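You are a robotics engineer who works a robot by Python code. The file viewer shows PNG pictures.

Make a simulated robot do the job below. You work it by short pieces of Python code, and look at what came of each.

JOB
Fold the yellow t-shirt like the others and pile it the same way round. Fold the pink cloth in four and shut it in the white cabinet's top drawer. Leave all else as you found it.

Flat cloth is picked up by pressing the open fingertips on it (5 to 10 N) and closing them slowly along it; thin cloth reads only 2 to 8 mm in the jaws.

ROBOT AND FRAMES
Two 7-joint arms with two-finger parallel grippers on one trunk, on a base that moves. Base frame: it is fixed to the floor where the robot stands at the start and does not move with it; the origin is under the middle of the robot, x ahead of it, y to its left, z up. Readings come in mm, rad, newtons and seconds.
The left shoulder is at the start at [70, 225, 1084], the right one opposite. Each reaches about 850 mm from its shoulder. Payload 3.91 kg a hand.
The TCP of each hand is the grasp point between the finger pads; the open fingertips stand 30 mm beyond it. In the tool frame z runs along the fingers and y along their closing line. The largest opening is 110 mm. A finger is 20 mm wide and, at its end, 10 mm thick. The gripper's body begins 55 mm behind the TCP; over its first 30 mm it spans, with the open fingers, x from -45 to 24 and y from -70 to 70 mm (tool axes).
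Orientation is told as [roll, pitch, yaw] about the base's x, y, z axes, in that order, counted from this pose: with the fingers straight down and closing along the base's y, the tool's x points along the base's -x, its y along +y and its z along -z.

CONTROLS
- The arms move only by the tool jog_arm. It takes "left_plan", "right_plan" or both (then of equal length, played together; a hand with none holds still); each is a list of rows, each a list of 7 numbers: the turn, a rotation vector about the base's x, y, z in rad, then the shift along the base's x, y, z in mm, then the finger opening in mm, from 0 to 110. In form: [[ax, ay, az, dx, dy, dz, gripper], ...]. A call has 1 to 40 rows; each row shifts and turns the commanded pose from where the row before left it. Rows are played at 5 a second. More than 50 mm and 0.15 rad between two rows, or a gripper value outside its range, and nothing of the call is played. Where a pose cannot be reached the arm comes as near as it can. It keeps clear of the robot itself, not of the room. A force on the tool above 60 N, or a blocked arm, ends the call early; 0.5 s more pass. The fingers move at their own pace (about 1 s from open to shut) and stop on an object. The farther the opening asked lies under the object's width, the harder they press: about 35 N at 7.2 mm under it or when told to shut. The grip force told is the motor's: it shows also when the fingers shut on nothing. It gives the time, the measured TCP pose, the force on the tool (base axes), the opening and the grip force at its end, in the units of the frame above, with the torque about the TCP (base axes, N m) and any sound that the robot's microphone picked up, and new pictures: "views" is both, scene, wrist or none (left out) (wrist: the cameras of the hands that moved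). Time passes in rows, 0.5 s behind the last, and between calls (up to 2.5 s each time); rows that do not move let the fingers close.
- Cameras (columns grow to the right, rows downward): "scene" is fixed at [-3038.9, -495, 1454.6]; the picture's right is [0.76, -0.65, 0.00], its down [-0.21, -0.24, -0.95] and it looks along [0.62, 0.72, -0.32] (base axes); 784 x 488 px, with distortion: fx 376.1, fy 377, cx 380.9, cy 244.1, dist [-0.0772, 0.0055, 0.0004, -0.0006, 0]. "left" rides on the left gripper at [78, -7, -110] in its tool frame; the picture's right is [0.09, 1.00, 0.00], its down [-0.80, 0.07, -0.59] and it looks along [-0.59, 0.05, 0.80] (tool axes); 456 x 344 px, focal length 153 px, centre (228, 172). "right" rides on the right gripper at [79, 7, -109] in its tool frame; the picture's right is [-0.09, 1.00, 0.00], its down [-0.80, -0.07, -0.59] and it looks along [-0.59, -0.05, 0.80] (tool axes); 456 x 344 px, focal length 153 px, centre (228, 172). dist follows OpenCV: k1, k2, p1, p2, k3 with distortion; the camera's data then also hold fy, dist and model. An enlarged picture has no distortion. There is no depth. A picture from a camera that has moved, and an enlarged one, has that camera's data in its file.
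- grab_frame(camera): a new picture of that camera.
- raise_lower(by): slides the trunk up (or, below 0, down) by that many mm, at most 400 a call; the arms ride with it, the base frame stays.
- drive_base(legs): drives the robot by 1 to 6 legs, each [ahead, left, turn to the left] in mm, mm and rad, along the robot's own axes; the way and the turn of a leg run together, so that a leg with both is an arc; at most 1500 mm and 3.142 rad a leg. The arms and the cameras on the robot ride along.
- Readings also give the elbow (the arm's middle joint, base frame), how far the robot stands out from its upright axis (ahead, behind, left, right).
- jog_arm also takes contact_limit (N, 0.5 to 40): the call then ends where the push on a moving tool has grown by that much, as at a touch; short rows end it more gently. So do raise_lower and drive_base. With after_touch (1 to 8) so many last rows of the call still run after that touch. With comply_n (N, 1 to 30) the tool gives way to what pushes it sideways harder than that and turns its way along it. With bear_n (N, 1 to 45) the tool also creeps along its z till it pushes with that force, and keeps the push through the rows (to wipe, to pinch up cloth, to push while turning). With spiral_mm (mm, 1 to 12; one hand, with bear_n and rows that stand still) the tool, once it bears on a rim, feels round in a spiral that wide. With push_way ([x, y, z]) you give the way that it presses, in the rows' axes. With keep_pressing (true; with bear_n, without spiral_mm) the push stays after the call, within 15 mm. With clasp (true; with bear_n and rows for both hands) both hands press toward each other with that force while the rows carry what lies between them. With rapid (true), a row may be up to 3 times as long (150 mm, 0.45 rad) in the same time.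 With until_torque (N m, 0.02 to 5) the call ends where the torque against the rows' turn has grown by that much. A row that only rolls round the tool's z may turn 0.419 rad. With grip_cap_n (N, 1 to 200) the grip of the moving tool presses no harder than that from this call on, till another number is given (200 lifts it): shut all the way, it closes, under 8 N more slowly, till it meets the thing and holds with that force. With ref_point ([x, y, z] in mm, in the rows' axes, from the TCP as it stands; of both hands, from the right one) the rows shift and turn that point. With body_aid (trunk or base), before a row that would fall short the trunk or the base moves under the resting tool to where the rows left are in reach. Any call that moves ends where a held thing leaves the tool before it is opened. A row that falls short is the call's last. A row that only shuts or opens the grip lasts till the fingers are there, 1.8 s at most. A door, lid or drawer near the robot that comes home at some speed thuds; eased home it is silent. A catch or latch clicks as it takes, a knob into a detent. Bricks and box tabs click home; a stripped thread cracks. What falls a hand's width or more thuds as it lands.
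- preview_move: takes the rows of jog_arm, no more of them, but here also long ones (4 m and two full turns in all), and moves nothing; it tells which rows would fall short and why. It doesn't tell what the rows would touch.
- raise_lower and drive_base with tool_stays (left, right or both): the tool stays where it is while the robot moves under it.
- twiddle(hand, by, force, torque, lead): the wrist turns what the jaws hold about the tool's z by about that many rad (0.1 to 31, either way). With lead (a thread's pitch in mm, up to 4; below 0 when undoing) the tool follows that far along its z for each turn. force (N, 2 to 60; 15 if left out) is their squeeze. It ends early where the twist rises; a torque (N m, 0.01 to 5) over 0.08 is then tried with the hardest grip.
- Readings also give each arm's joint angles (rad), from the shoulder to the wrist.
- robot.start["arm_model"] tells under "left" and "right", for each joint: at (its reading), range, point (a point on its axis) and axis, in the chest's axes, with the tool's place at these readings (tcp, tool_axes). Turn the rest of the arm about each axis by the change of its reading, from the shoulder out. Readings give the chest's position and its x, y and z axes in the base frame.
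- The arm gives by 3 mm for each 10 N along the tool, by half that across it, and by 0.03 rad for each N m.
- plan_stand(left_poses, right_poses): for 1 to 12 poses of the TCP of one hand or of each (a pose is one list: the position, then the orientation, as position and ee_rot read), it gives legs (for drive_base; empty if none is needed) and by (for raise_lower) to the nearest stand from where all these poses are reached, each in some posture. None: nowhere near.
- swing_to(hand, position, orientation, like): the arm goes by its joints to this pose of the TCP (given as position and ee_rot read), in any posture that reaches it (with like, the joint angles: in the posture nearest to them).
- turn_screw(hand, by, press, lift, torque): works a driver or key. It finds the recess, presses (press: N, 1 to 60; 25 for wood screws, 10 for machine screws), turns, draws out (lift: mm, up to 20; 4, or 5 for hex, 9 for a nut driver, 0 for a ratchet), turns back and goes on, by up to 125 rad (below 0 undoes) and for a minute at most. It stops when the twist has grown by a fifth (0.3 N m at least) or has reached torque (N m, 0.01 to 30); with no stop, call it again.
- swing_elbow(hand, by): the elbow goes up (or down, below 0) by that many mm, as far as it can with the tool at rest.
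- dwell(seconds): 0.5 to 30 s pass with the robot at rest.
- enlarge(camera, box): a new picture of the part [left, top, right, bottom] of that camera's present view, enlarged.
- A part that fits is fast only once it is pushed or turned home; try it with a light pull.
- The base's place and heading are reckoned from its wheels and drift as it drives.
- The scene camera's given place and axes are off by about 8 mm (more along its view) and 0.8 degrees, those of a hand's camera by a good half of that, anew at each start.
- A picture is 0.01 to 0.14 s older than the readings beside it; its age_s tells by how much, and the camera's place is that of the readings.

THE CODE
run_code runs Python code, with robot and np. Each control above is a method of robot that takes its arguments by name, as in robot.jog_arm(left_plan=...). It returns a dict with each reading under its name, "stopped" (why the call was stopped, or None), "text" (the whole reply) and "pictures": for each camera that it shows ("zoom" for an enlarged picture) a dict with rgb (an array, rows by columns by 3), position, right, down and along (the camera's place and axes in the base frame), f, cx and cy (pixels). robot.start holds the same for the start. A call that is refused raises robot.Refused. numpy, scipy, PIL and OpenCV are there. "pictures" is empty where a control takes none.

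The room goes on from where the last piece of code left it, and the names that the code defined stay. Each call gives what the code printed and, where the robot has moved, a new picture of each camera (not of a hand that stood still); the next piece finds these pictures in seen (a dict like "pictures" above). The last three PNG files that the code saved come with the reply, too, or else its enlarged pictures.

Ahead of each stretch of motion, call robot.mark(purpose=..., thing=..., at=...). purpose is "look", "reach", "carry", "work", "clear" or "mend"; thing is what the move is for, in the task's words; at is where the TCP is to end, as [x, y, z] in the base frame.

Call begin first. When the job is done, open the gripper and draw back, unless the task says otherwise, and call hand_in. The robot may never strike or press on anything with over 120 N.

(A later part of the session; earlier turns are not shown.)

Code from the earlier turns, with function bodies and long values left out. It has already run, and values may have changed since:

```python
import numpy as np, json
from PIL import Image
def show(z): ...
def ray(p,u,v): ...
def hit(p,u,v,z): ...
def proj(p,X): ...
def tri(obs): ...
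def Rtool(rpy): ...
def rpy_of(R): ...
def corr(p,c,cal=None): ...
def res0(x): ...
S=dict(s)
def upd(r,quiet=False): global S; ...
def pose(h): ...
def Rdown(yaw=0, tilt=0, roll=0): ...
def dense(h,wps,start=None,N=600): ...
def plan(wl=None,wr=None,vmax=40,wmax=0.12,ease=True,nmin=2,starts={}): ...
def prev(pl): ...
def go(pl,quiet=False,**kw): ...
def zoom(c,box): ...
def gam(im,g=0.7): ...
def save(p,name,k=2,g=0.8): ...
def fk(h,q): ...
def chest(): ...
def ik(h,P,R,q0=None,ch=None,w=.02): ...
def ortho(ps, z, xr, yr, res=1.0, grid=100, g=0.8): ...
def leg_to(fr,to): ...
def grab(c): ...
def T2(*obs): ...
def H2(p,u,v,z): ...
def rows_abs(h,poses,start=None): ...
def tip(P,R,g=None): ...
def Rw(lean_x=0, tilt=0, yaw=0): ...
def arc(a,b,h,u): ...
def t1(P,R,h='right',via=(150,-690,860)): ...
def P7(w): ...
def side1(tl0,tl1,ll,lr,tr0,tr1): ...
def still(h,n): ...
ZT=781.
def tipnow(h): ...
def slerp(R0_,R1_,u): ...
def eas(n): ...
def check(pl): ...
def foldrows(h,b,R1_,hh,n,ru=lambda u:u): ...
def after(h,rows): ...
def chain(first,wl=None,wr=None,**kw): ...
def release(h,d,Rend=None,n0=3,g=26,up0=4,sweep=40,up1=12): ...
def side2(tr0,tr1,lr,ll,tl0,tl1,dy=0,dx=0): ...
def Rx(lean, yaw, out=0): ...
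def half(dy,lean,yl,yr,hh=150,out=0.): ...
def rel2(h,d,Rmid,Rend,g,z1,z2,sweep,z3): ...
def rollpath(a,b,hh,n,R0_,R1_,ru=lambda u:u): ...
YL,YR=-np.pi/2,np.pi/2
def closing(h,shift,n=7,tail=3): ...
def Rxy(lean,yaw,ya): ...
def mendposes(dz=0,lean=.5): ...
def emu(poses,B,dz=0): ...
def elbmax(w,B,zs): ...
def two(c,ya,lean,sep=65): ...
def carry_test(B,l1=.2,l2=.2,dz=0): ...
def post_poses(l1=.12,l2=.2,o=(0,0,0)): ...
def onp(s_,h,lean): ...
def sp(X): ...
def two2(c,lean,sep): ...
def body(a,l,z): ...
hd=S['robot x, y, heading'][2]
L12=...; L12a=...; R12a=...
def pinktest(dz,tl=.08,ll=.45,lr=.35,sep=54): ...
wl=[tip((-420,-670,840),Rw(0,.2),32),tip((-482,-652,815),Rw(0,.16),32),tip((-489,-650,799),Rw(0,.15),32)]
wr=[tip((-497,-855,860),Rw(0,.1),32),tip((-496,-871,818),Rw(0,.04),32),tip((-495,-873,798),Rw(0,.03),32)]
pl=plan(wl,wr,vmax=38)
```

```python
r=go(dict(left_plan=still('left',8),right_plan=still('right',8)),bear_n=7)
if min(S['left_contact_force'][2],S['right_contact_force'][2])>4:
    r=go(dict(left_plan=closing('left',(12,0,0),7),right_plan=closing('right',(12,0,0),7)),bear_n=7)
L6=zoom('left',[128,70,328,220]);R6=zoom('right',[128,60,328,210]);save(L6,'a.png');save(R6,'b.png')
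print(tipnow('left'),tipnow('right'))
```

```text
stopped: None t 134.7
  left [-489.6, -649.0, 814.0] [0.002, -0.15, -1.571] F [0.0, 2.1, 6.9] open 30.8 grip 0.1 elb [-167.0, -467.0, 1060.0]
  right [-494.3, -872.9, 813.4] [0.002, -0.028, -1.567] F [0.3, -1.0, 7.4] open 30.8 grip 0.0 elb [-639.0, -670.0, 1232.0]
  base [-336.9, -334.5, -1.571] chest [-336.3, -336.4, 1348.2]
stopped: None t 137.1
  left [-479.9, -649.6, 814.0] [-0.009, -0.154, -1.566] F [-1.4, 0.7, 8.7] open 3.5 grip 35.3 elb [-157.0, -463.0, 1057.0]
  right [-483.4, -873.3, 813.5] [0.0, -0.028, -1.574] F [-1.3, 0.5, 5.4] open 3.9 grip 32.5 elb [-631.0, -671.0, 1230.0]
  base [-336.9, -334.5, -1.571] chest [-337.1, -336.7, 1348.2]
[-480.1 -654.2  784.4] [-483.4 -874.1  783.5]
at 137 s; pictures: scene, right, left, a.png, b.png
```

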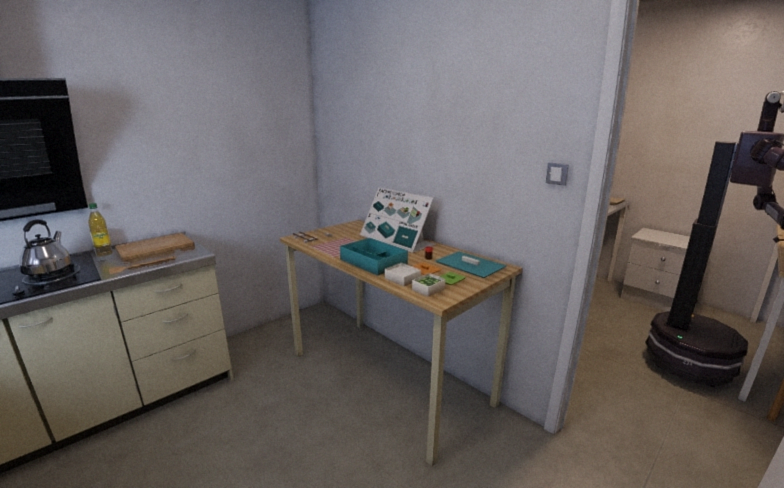

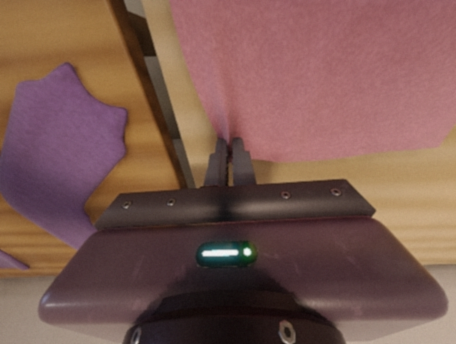

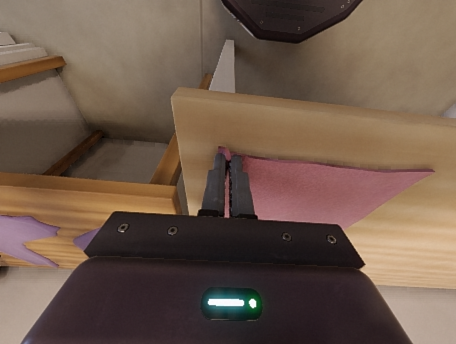

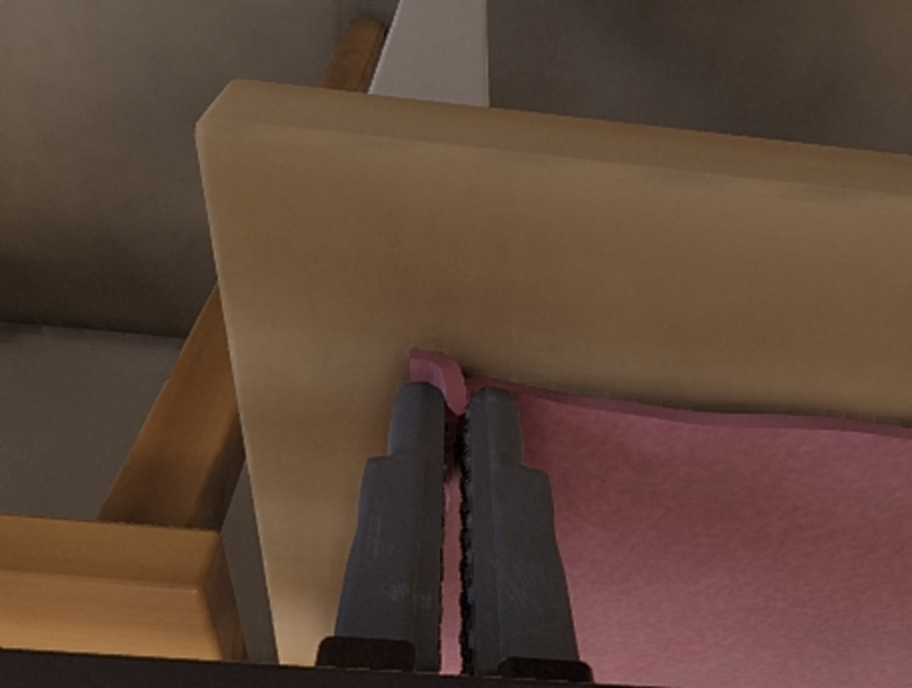

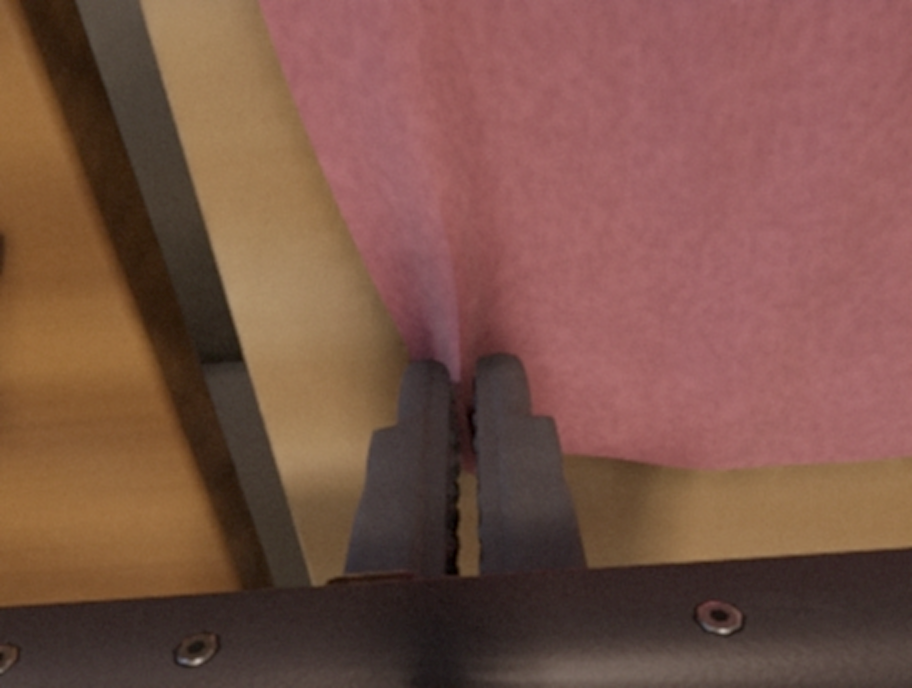

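```python
Lg=grab('left');Rg=grab('right')
NL=hit(Lg,435,170,785);FL=hit(Rg,440,146,785);print(NL,FL)
n=13
tl=(NL[0]-39,NL[1]-19,ZT+20);tr=(FL[0]-42,FL[1]+12,ZT+21);print(tl,tr)
pl=dict(left_plan=foldrows('left',tl,Rw(.45,.2),76,n),right_plan=foldrows('right',tr,Rw(.35,.4),76,n))
if check(pl) and abs(NL[0]+265)<12 and abs(FL[0]+270)<12:
    robot.mark(purpose='work',thing='pink cloth, first fold',at=[-300,-868,825])
    r=go(pl)
    L7=grab('left');R7=grab('right');L7a=zoom('left',[110,80,330,245]);R7a=zoom('right',[100,0,360,195])
    Image.fromarray(np.hstack([ortho([L7,L7a],787,(-440,-200),(-930,-600),.5,grid=20),ortho([R7,R7a],787,(-440,-200),(-930,-600),.5,grid=20)])).save('a.png')
    save(L7a,'b.png');save(R7a,'c.png')
    print(tipnow('left'),tipnow('right'))
```

```text
[-264.2 -639.5  785. ] [-267.2 -892.2  785. ]
(np.float64(-303.1895762067584), np.float64(-658.5336797353027), 801.0) (np.float64(-309.20348415146), np.float64(-880.2475633289179), 802.0)
left_plan 13 max step 26.0 0.039
right_plan 13 max step 25.5 0.045
13 rows: every row is in reach
stopped: None t 143.2
  left [-286.7, -652.4, 823.9] [-0.447, -0.178, -1.489] F [0.2, -1.4, 2.0] open 3.5 grip 34.9 elb [-155.0, -278.0, 1078.0]
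  right [-299.5, -868.0, 824.5] [-0.379, -0.373, -1.421] F [1.0, -0.8, -0.2] open 3.9 grip 32.0 elb [-509.0, -600.0, 1125.0]
  base [-336.9, -334.5, -1.571] chest [-334.8, -337.1, 1347.5]
[-299.2 -658.2  797.3] [-309.  -879.7  798.5]
at 143 s; pictures: scene, right, left, a.png, b.png, c.png
```

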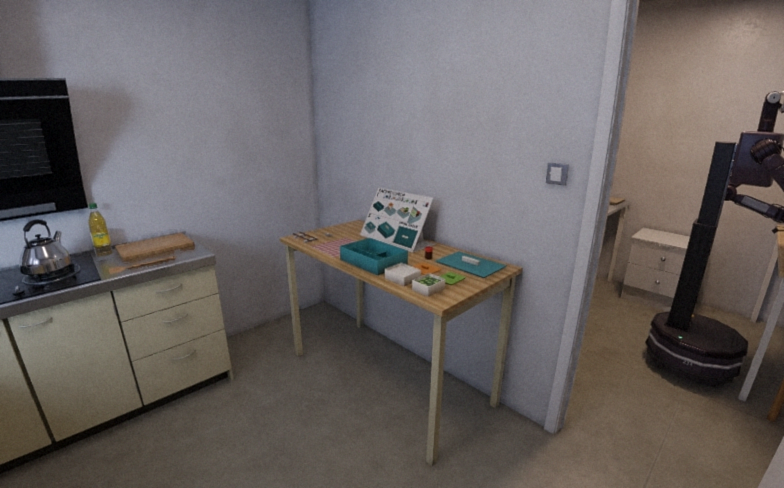

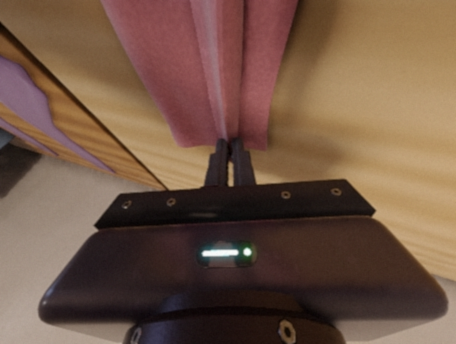

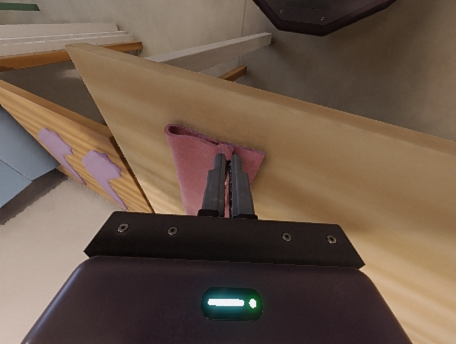

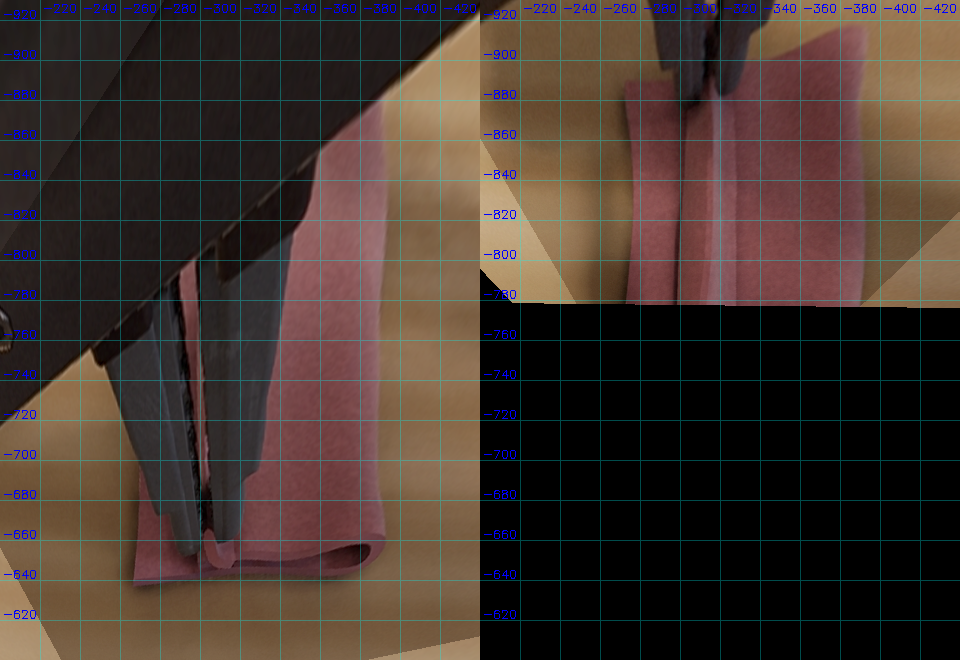

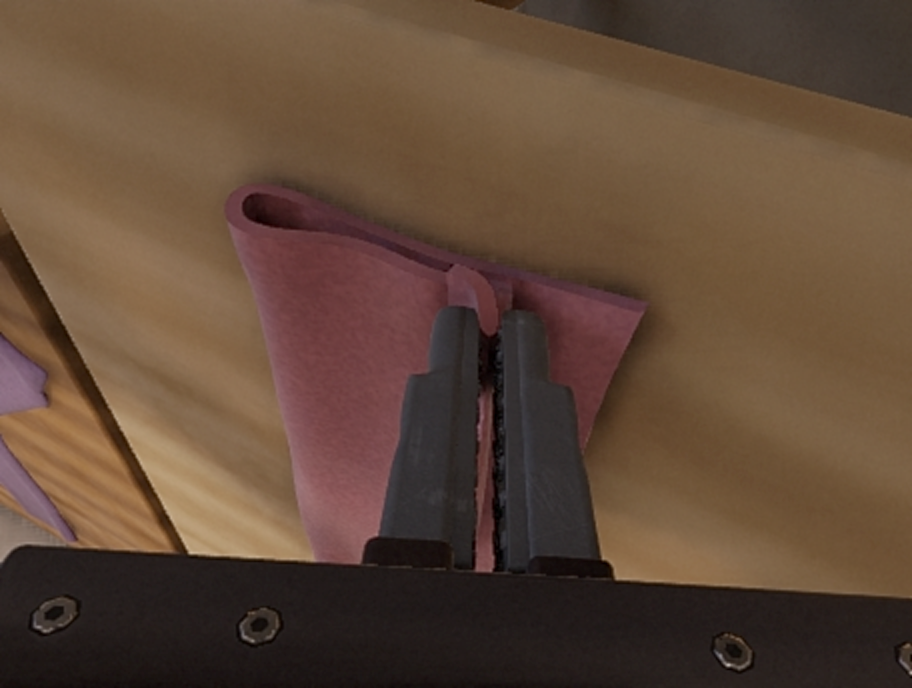

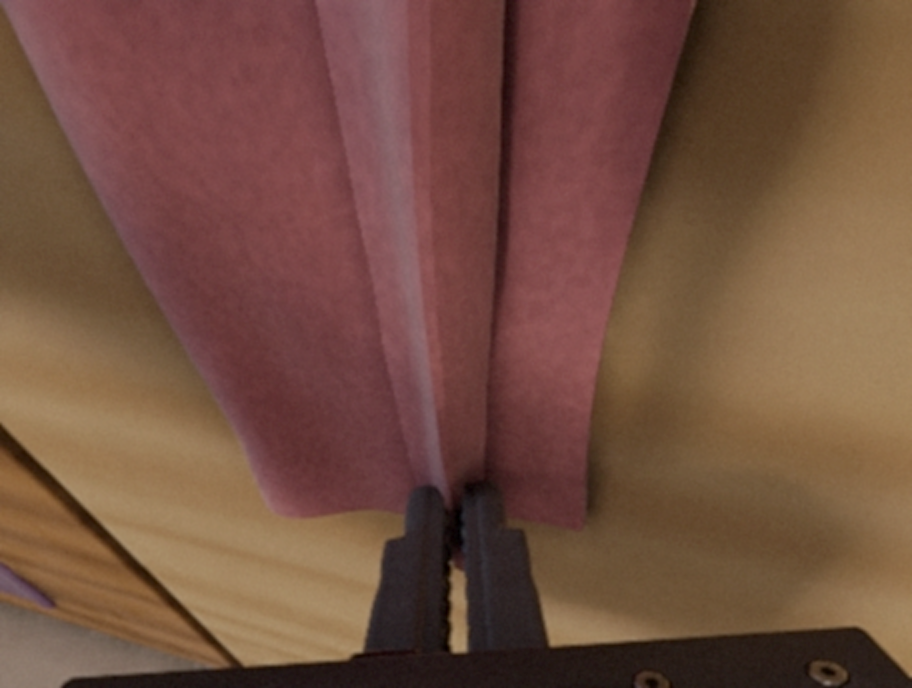

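```python
first=dict(right_plan=rel2('right',(1,0,0),Rw(.15,.38),Rw(0,.35),26,802,800,44,809),left_plan=rel2('left',(1,0,0),Rw(.28,.2),Rw(.05,.15),26,800,798,42,807))
wl=[tip((-240,-675,845),Rw(0,.15,-.15),32),tip((-250,-770,862),Rw(0,.12,-1.0),36)]
wr=[tip((-290,-878,850),Rw(0,.3,.15),32),tip((-410,-850,862),Rw(0,.12,1.0),36)]
pl=chain(first,wl,wr,wmax=.135)
if check(pl):
    robot.mark(purpose='clear',thing='pink cloth, first fold',at=[-410,-848,892])
    r=go(pl)
    L8=grab('left');R8=grab('right');L8a=zoom('left',[50,30,330,240]);R8a=zoom('right',[170,20,440,222])
    Image.fromarray(np.hstack([ortho([L8,L8a],789,(-440,-200),(-930,-600),.5,grid=20),ortho([R8,R8a],789,(-440,-200),(-930,-600),.5,grid=20)])).save('a.png')
    save(L8a,'b.png');save(R8a,'c.png')
```

```text
right_plan 17 max step 31.2 0.145
left_plan 17 max step 28.1 0.143
17 rows: every row is in reach
stopped: None t 147.6
  left [-248.4, -768.3, 890.0] [-0.002, -0.122, -2.569] F [0.2, -0.1, -1.2] open 34.7 grip 0.1 elb [-151.0, -412.0, 1050.0]
  right [-412.9, -848.2, 891.7] [-0.002, -0.121, -0.576] F [0.2, -1.1, -0.7] open 34.7 grip 0.0 elb [-619.0, -597.0, 1125.0]
  base [-336.9, -334.5, -1.571] chest [-335.8, -338.7, 1347.5]
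at 148 s; pictures: scene, right, left, a.png, b.png, c.png
```

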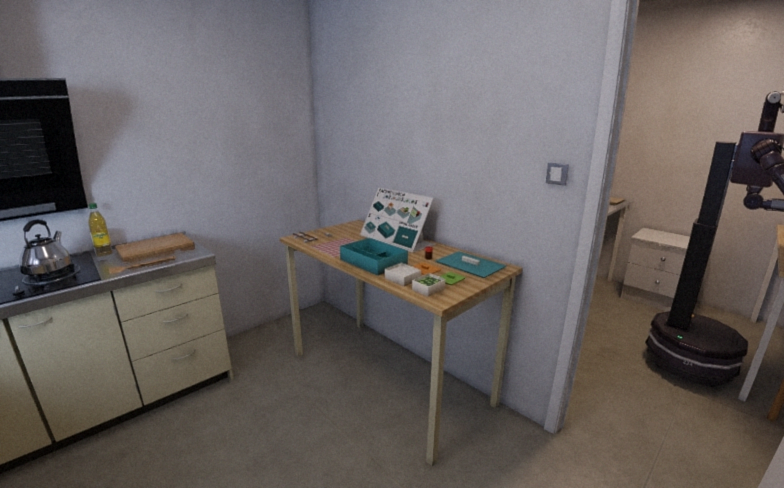

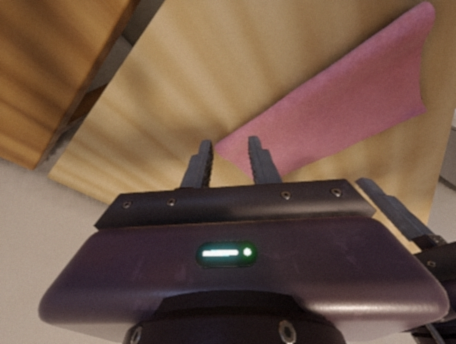

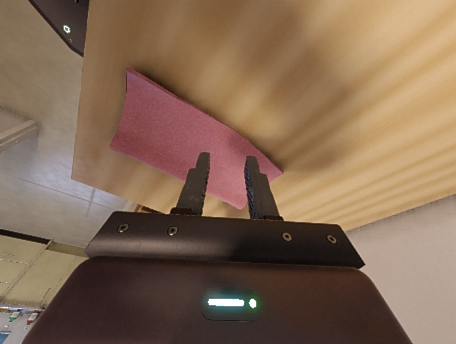

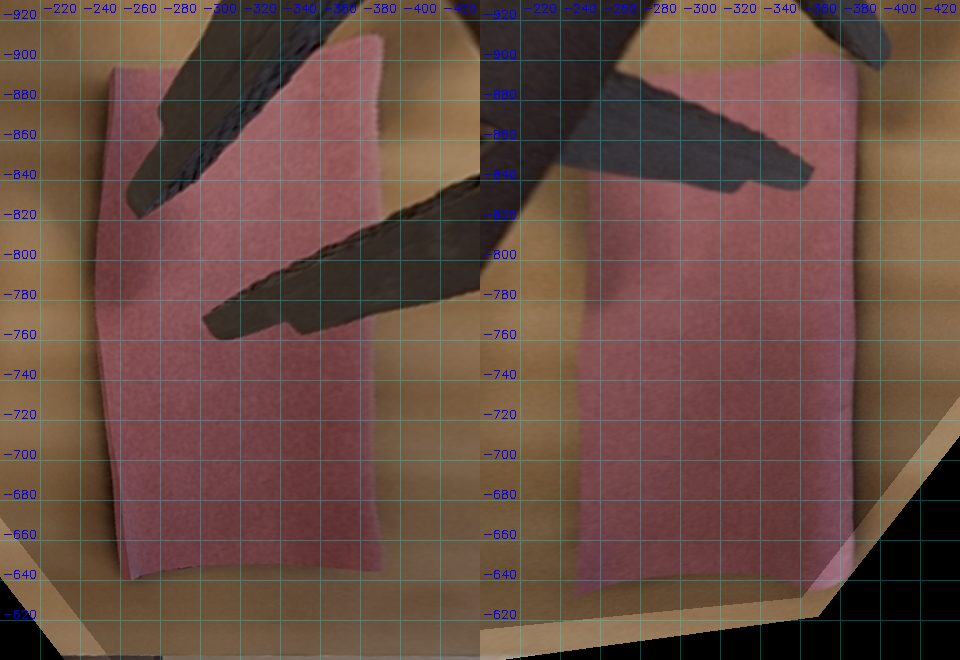

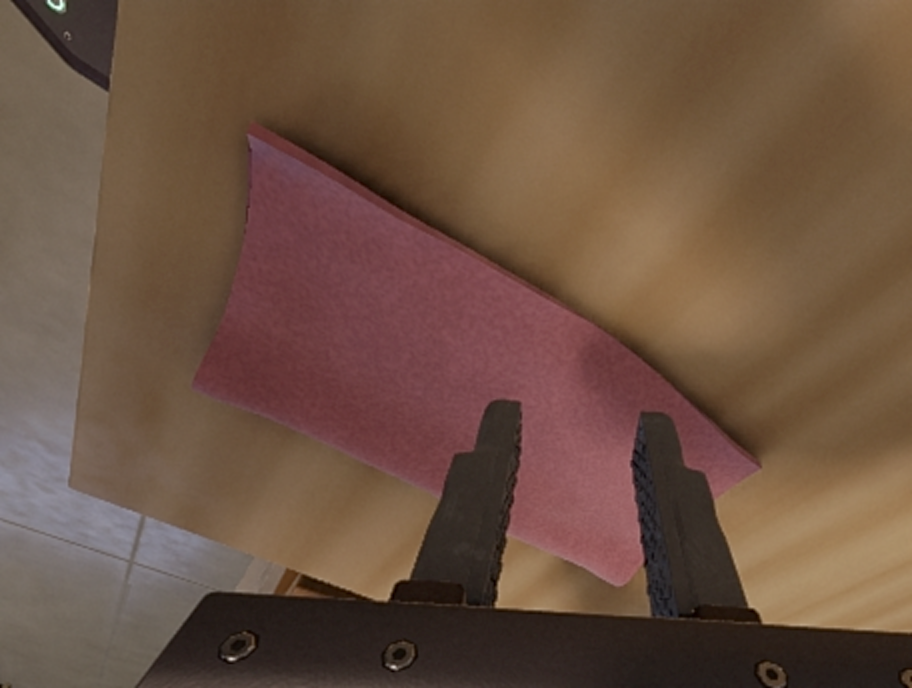

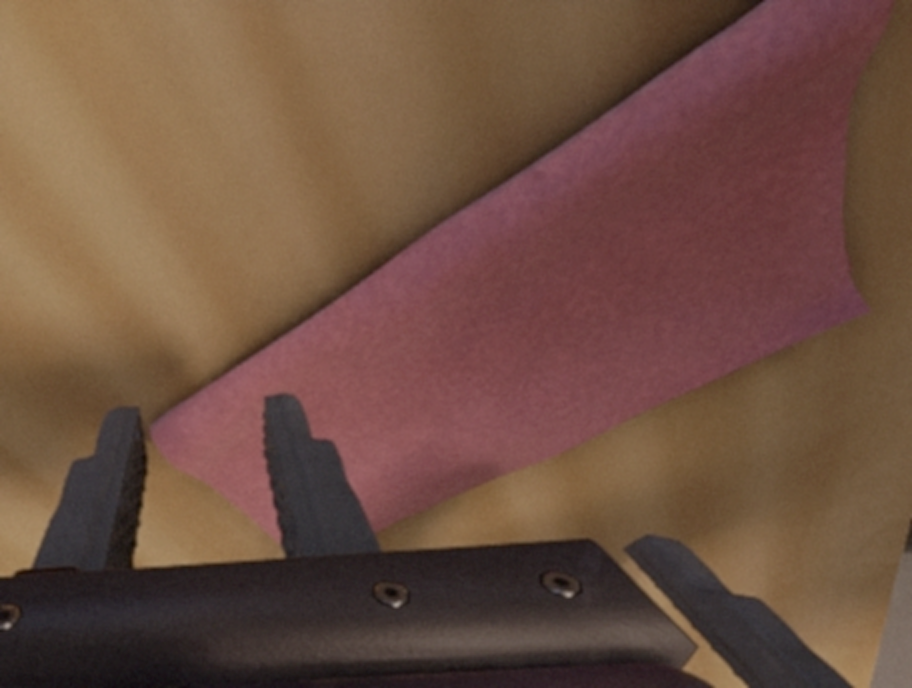

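```python
print(T2((L8a,248,136),(R8a,868,312)),T2((L8a,625,586),(R8a,150,432)))
XL,XR=-273,-377
wl=[tip((-266,-845,835),Rw(0,.04,-1.42),36),tip((XL,-869,803),Rx(0,YL),36)]
wr=[tip((-385,-864,835),Rw(0,.04,1.42),36),tip((XR,-871,803),Rx(0,YR),36)]
pl=plan(wl,wr,vmax=30,wmax=.13)
ex=dict(left_plan=rows_abs('left',wl+[tip((XL,-856,785),Rx(0,YL))]+[tip(arc((XL,-856,785),(XL,-684,803),76,u),Rx(.5*u,YL)) for u in np.linspace(0,1,7)[1:]]+[tip((XL,-636,806),Rx(.1,YL))]),
        right_plan=rows_abs('right',wr+[tip((XR,-858,785),Rx(0,YR))]+[tip(arc((XR,-858,785),(XR,-684,803),76,u),Rx(.5*u,YR)) for u in np.linspace(0,1,7)[1:]]+[tip((XR,-636,806),Rx(.1,YR))]))
if check(ex) and check(pl):
    robot.mark(purpose='reach',thing='pink cloth, far corners',at=[XL,-869,816])
    r=go(pl)
    L10=grab('left');R10=grab('right');L10a=zoom('left',[128,70,328,220]);R10a=zoom('right',[128,50,328,200]);
    Image.fromarray(np.hstack([ortho([L10,L10a],789,(-420,-220),(-930,-780),.4,grid=20),ortho([R10,R10a],789,(-420,-220),(-930,-780),.4,grid=20)])).save('a.png')
    save(L10a,'b.png');save(R10a,'c.png')
```

```text
(array([-261. , -643.1,  800.4]), [1.2, 1.2]) (array([-383.2, -904.5,  790.9]), [5.7, 5.7])
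left_plan 10 max step 82.2 0.429
right_plan 10 max step 48.1 0.433
10 rows: every row is in reach
left_plan 6 max step 27.2 0.144
right_plan 6 max step 20.9 0.145
6 rows: every row is in reach
stopped: None t 149.4
  left [-273.3, -868.4, 833.1] [0.0, 0.004, -3.142] F [-0.1, -0.9, -1.0] open 34.7 grip 0.1 elb [-133.0, -552.0, 1087.0]
  right [-376.6, -871.6, 832.5] [0.0, 0.002, 0.003] F [0.2, 0.1, 0.2] open 34.7 grip 0.1 elb [-556.0, -638.0, 1159.0]
  base [-336.9, -334.5, -1.571] chest [-335.7, -339.6, 1347.5]
at 149 s; pictures: scene, right, left, a.png, b.png, c.png
```

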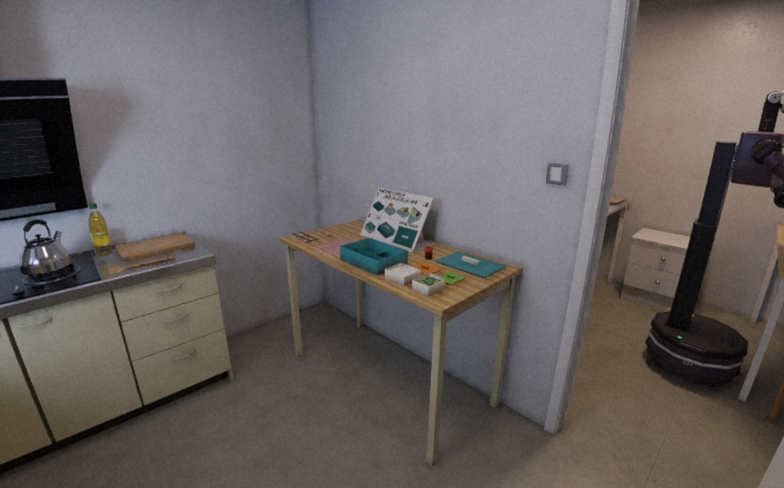

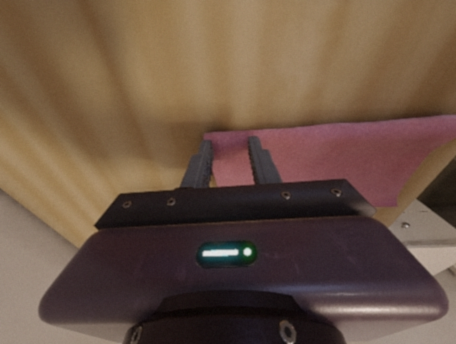

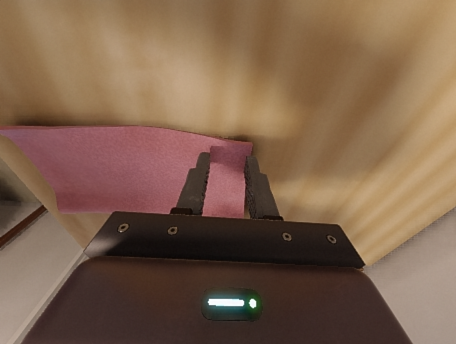

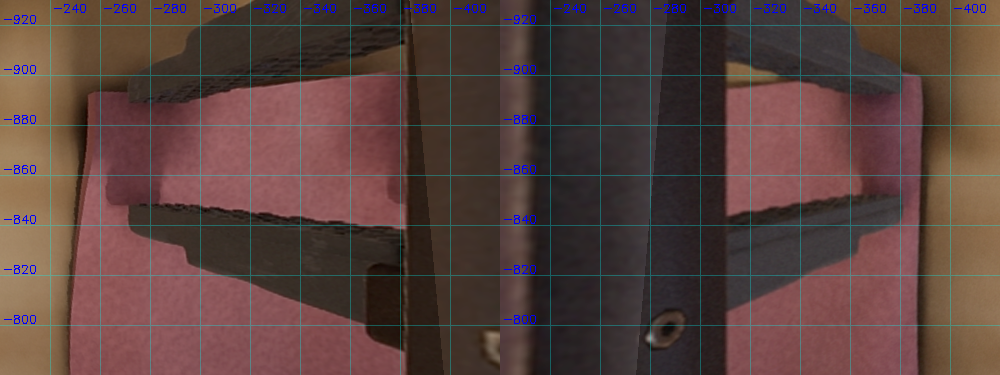

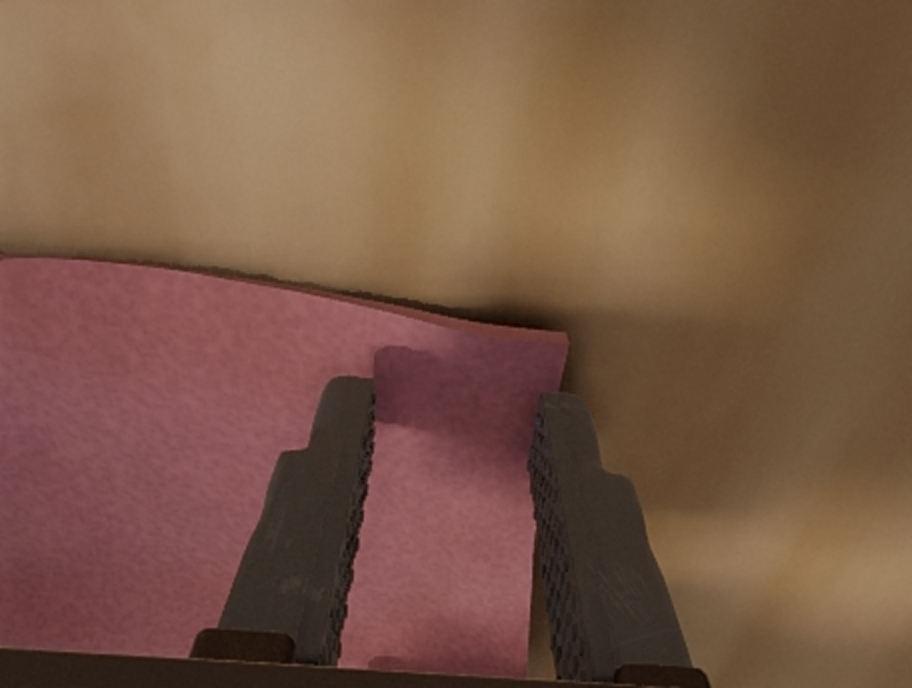

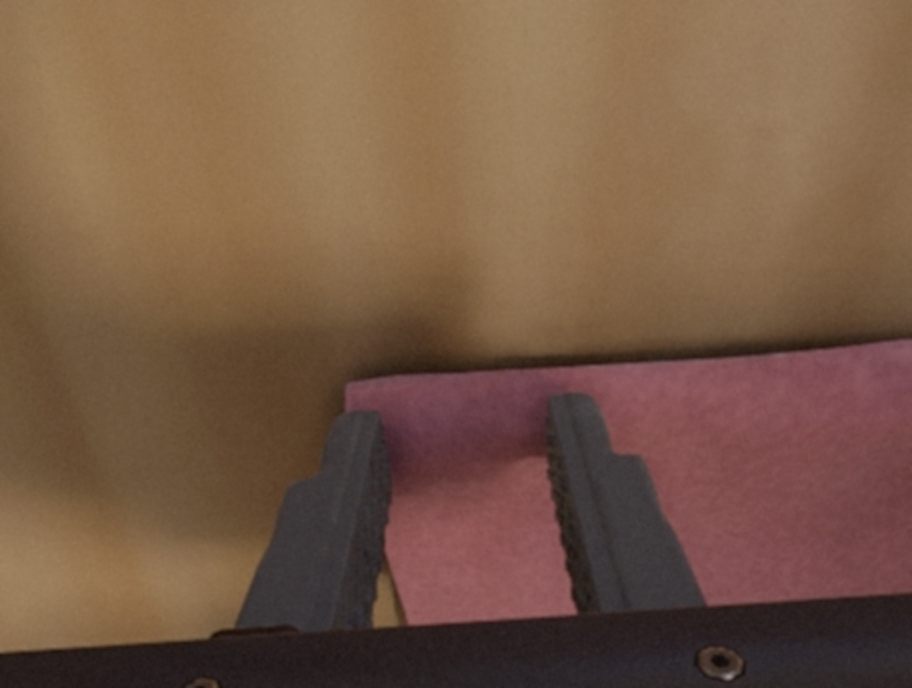

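```python
r=go(dict(left_plan=still('left',9),right_plan=still('right',9)),bear_n=8)
if min(S['left_contact_force'][2],S['right_contact_force'][2])>4:
    r=go(dict(left_plan=closing('left',(0,13,0),8),right_plan=closing('right',(0,13,0),8)),bear_n=8)
L6=zoom('left',[128,70,328,220]);R6=zoom('right',[128,60,328,210]);save(L6,'a.png');save(R6,'b.png')
print(tipnow('left'),tipnow('right'))
```

```text
stopped: None t 151.4
  left [-273.1, -868.7, 815.3] [0.0, 0.002, 3.142] F [1.8, 2.2, 8.6] open 34.7 grip 0.0 elb [-131.0, -559.0, 1091.0]
  right [-375.8, -871.6, 815.4] [-0.002, -0.002, 0.004] F [0.6, 0.9, 8.1] open 34.7 grip 0.0 elb [-547.0, -638.0, 1159.0]
  base [-336.9, -334.5, -1.571] chest [-335.3, -336.5, 1347.6]
stopped: None t 153.8
  left [-273.5, -858.2, 815.7] [0.007, -0.004, 3.138] F [-0.2, -3.0, 8.4] open 7.4 grip 29.1 elb [-127.0, -546.0, 1084.0]
  right [-375.1, -860.8, 815.5] [-0.009, -0.004, 0.002] F [3.5, -2.9, 7.2] open 8.6 grip 4.6 elb [-560.0, -630.0, 1149.0]
  base [-336.9, -334.5, -1.571] chest [-335.6, -338.1, 1347.6]
[-273.6 -858.4  785.7] [-375.  -861.1  785.5]
at 154 s; pictures: scene, right, left, a.png, b.png
```

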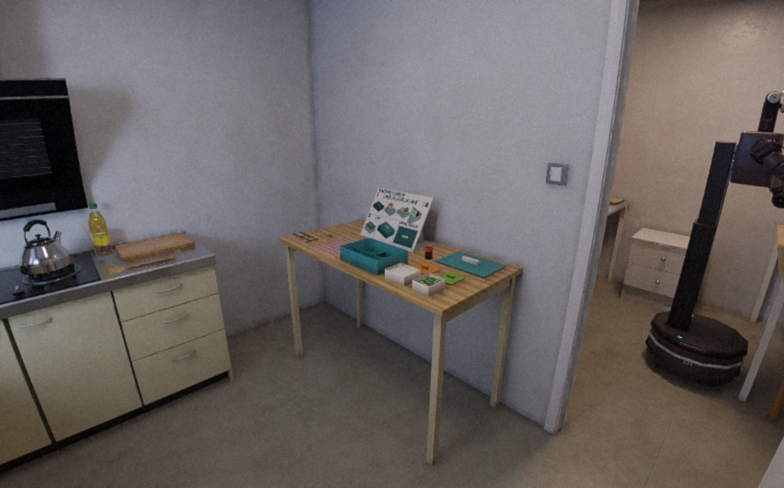

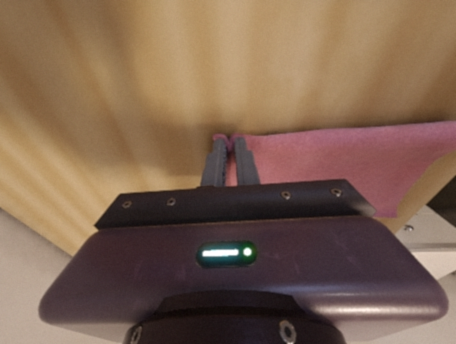

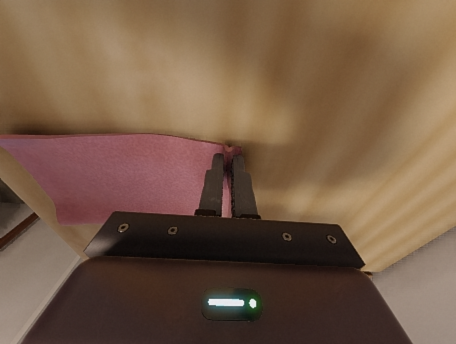

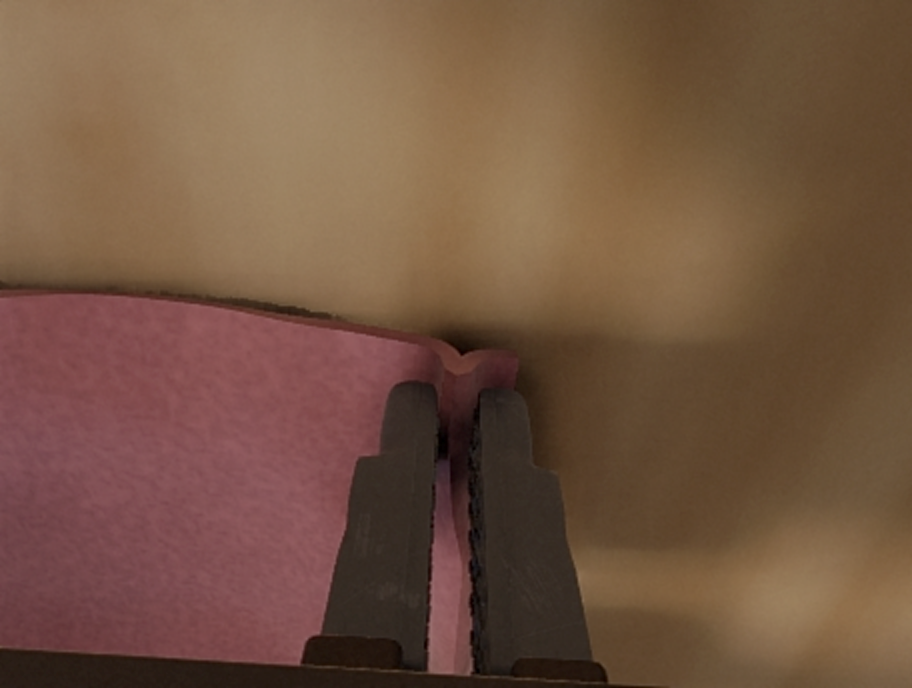

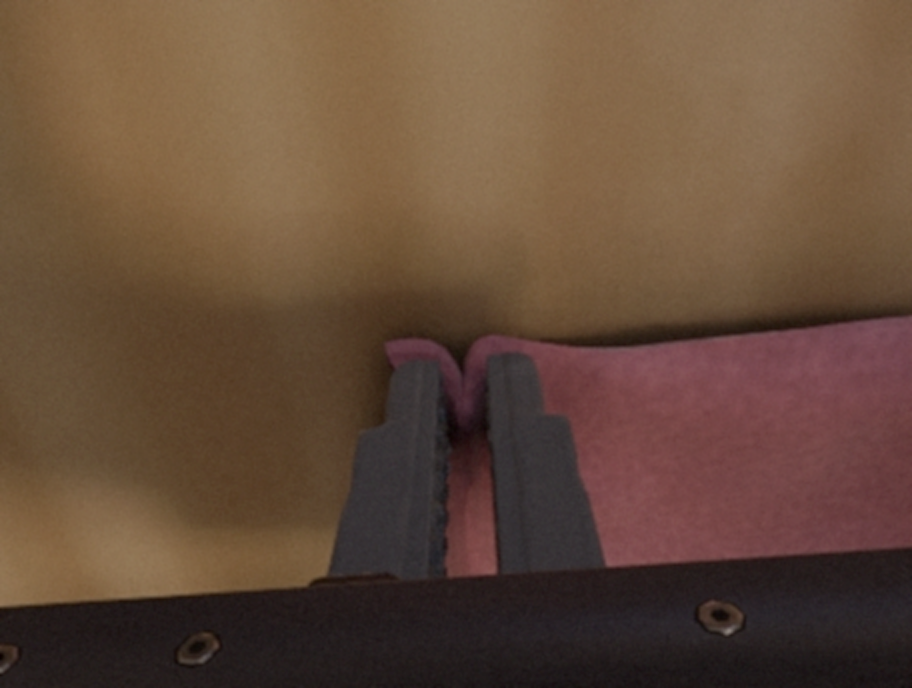

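```python
n=13
pl=dict(left_plan=foldrows('left',(-273,-686,ZT+26),Rx(.5,YL),76,n),right_plan=foldrows('right',(-376,-690,ZT+26),Rx(.5,YR),76,n))
if check(pl):
    robot.mark(purpose='work',thing='pink cloth, second fold',at=[-273,-670,830])
    r=go(pl)
    L7=grab('left');R7=grab('right');L7a=zoom('left',[110,70,340,243]);R7a=zoom('right',[110,50,340,223])
    Image.fromarray(np.hstack([ortho([L7,L7a],790,(-420,-220),(-820,-590),.4,grid=20),ortho([R7,R7a],790,(-420,-220),(-820,-590),.4,grid=20)])).save('a.png')
    save(L7a,'b.png');save(R7a,'c.png')
    print(tipnow('left'),tipnow('right'))
```

```text
left_plan 13 max step 25.8 0.044
right_plan 13 max step 25.6 0.044
13 rows: every row is in reach
stopped: None t 156.9
  left [-272.3, -669.3, 829.0] [0.49, 0.002, -3.142] F [-3.1, 1.0, -0.7] open 6.6 grip 27.2 elb [58.0, -528.0, 1132.0]
  right [-377.1, -672.5, 830.6] [-0.487, 0.002, 0.004] F [2.6, 0.3, 2.1] open 4.3 grip 26.6 elb [-692.0, -596.0, 1157.0]
  base [-336.9, -334.5, -1.571] chest [-335.2, -337.0, 1347.9]
[-272.3 -683.4  802.5] [-377.1 -686.5  804.1]
at 157 s; pictures: scene, right, left, a.png, b.png, c.png
```

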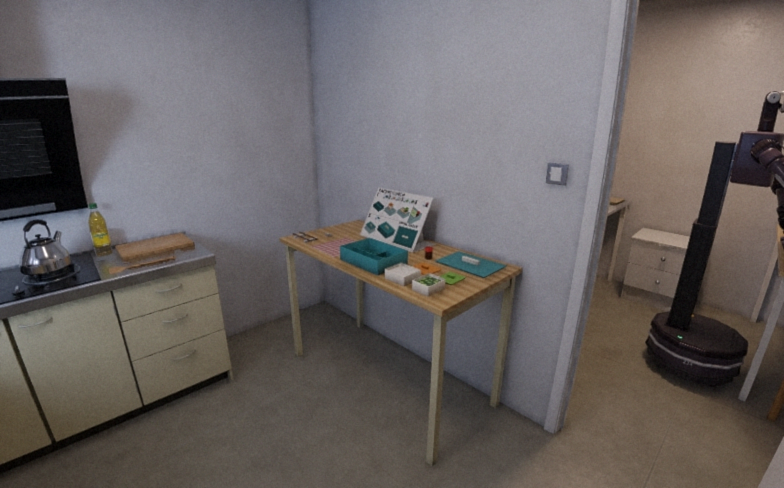

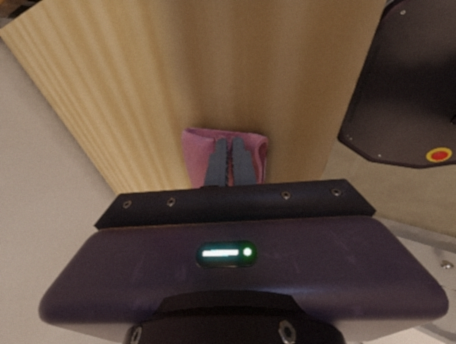

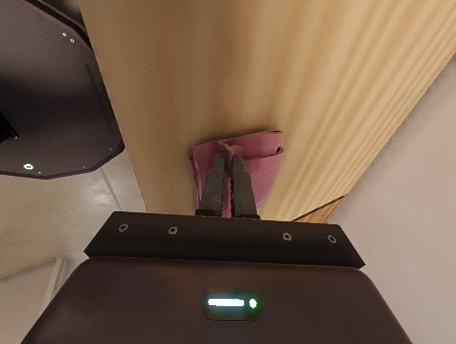

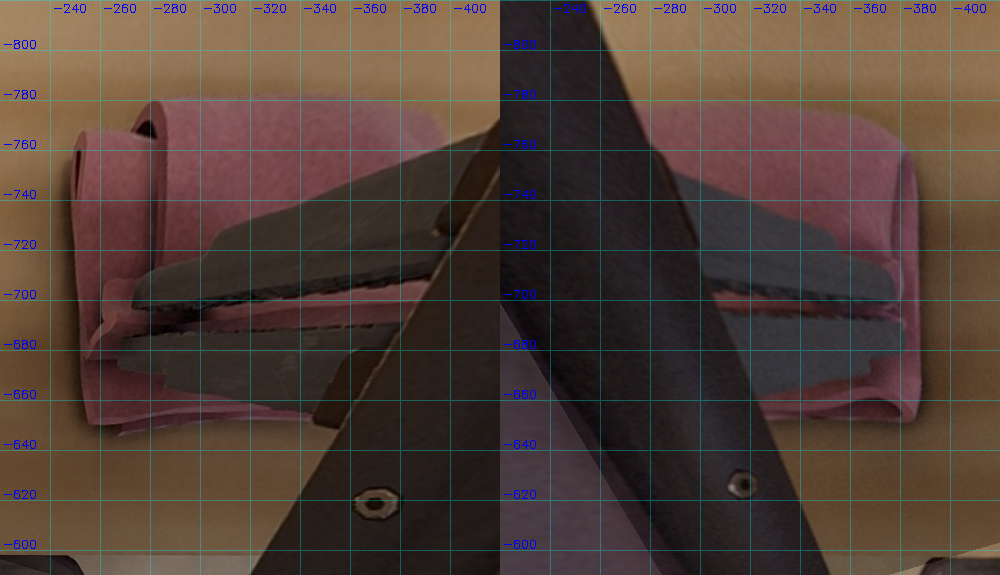

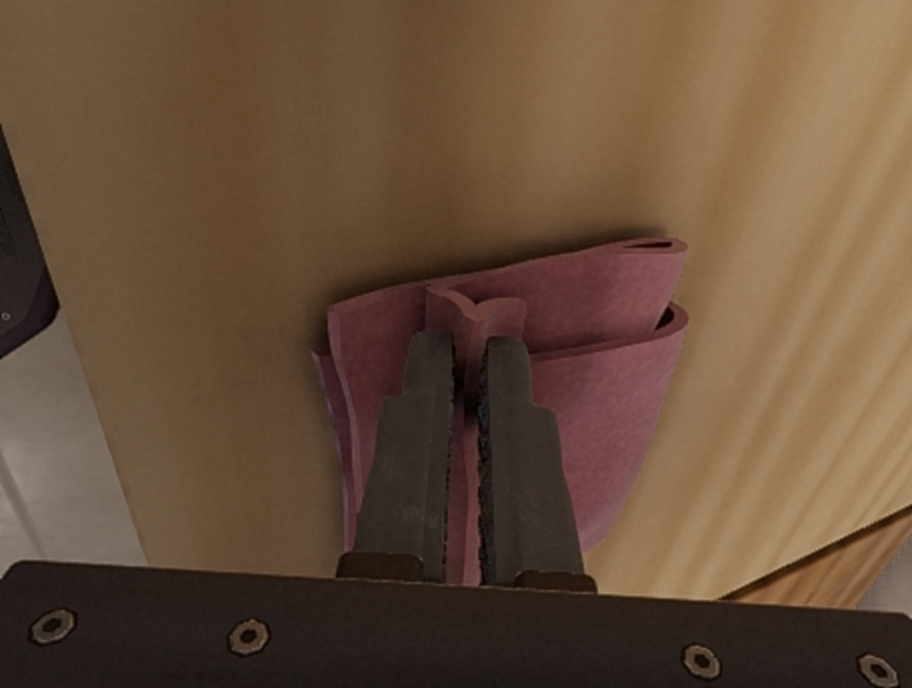

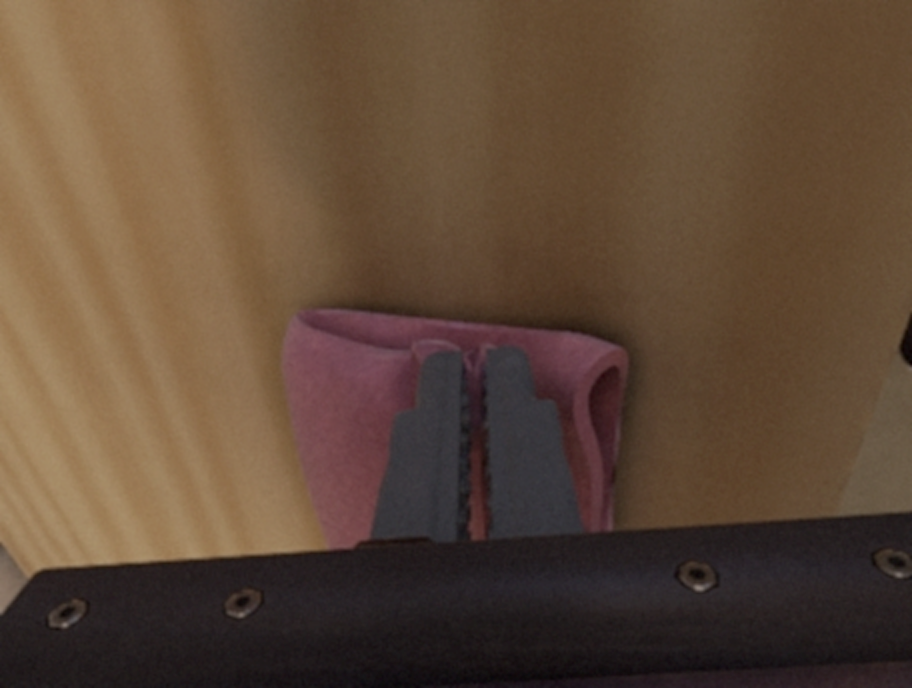

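```python
def rel3(h,back,d,Rmid,Rend,g,z1,z2,sweep,z3):
    d=np.array(d,float);a=tipnow(h);Ra=pose(h)[1];P=[tip(a-d*back*.5,Ra,0),tip(a-d*back,Ra,0)];a=a-d*back
    for i,f in enumerate((.3,.7,1)):
        q=a.copy();q[2]+=(z1-a[2])*f;P.append(tip(q,slerp(Ra,Rmid,f),g*min(1,(i+1)/2)))
    for f in (.15,.4,.65,.88):
        q=a+d*sweep*f;q[2]=z1+(z2-z1)*min(1,f*1.5);P.append(tip(q,slerp(Rmid,Rend,min(1,f*1.3)),g))
    q=a+d*sweep;q[2]=z3;P.append(tip(q,Rend,g))
    return rows_abs(h,P)
first=dict(left_plan=rel3('left',9,(0,1,0),Rx(.35,YL),Rx(.12,YL),28,806,804,46,813),right_plan=rel3('right',9,(0,1,0),Rx(.35,YR),Rx(.12,YR),28,808,807,46,816))
wl=[tip((-255,-655,850),Rw(0,.1,-1.45),40),tip((-170,-690,880),Rw(0,.15,-.9),60)]
wr=[tip((-378,-660,850),Rx(.1,YR),38),tip((-362,-715,862),Rx(.03,YR),44)]
pl=chain(first,wl,wr,vmax=32,wmax=.135)
if check(pl):
    robot.mark(purpose='clear',thing='pink cloth, second fold',at=[-362,-714,892])
    r=go(pl)
    L8=grab('left');R8=grab('right');L8a=zoom('left',[60,70,290,243]);R8a=zoom('right',[130,60,330,210])
    Image.fromarray(np.hstack([ortho([L8,L8a],796,(-420,-220),(-820,-590),.4,grid=20),ortho([R8,R8a],796,(-420,-220),(-820,-590),.4,grid=20)])).save('a.png')
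    save(L8a,'b.png');save(R8a,'c.png')
```

```text
left_plan 18 max step 22.5 0.132
right_plan 18 max step 19.4 0.075
18 rows: every row is in reach
stopped: None t 162.1
  left [-166.2, -686.5, 909.5] [0.0, -0.148, -2.463] F [-2.0, -0.5, -0.6] open 58.9 grip 0.1 elb [-150.0, -307.0, 1066.0]
  right [-362.5, -714.1, 891.3] [-0.037, 0.005, -0.002] F [0.2, -0.3, -1.6] open 44.1 grip 0.0 elb [-641.0, -658.0, 1208.0]
  base [-336.9, -334.5, -1.571] chest [-335.5, -337.5, 1348.2]
at 162 s; pictures: scene, right, left, a.png, b.png, c.png
```

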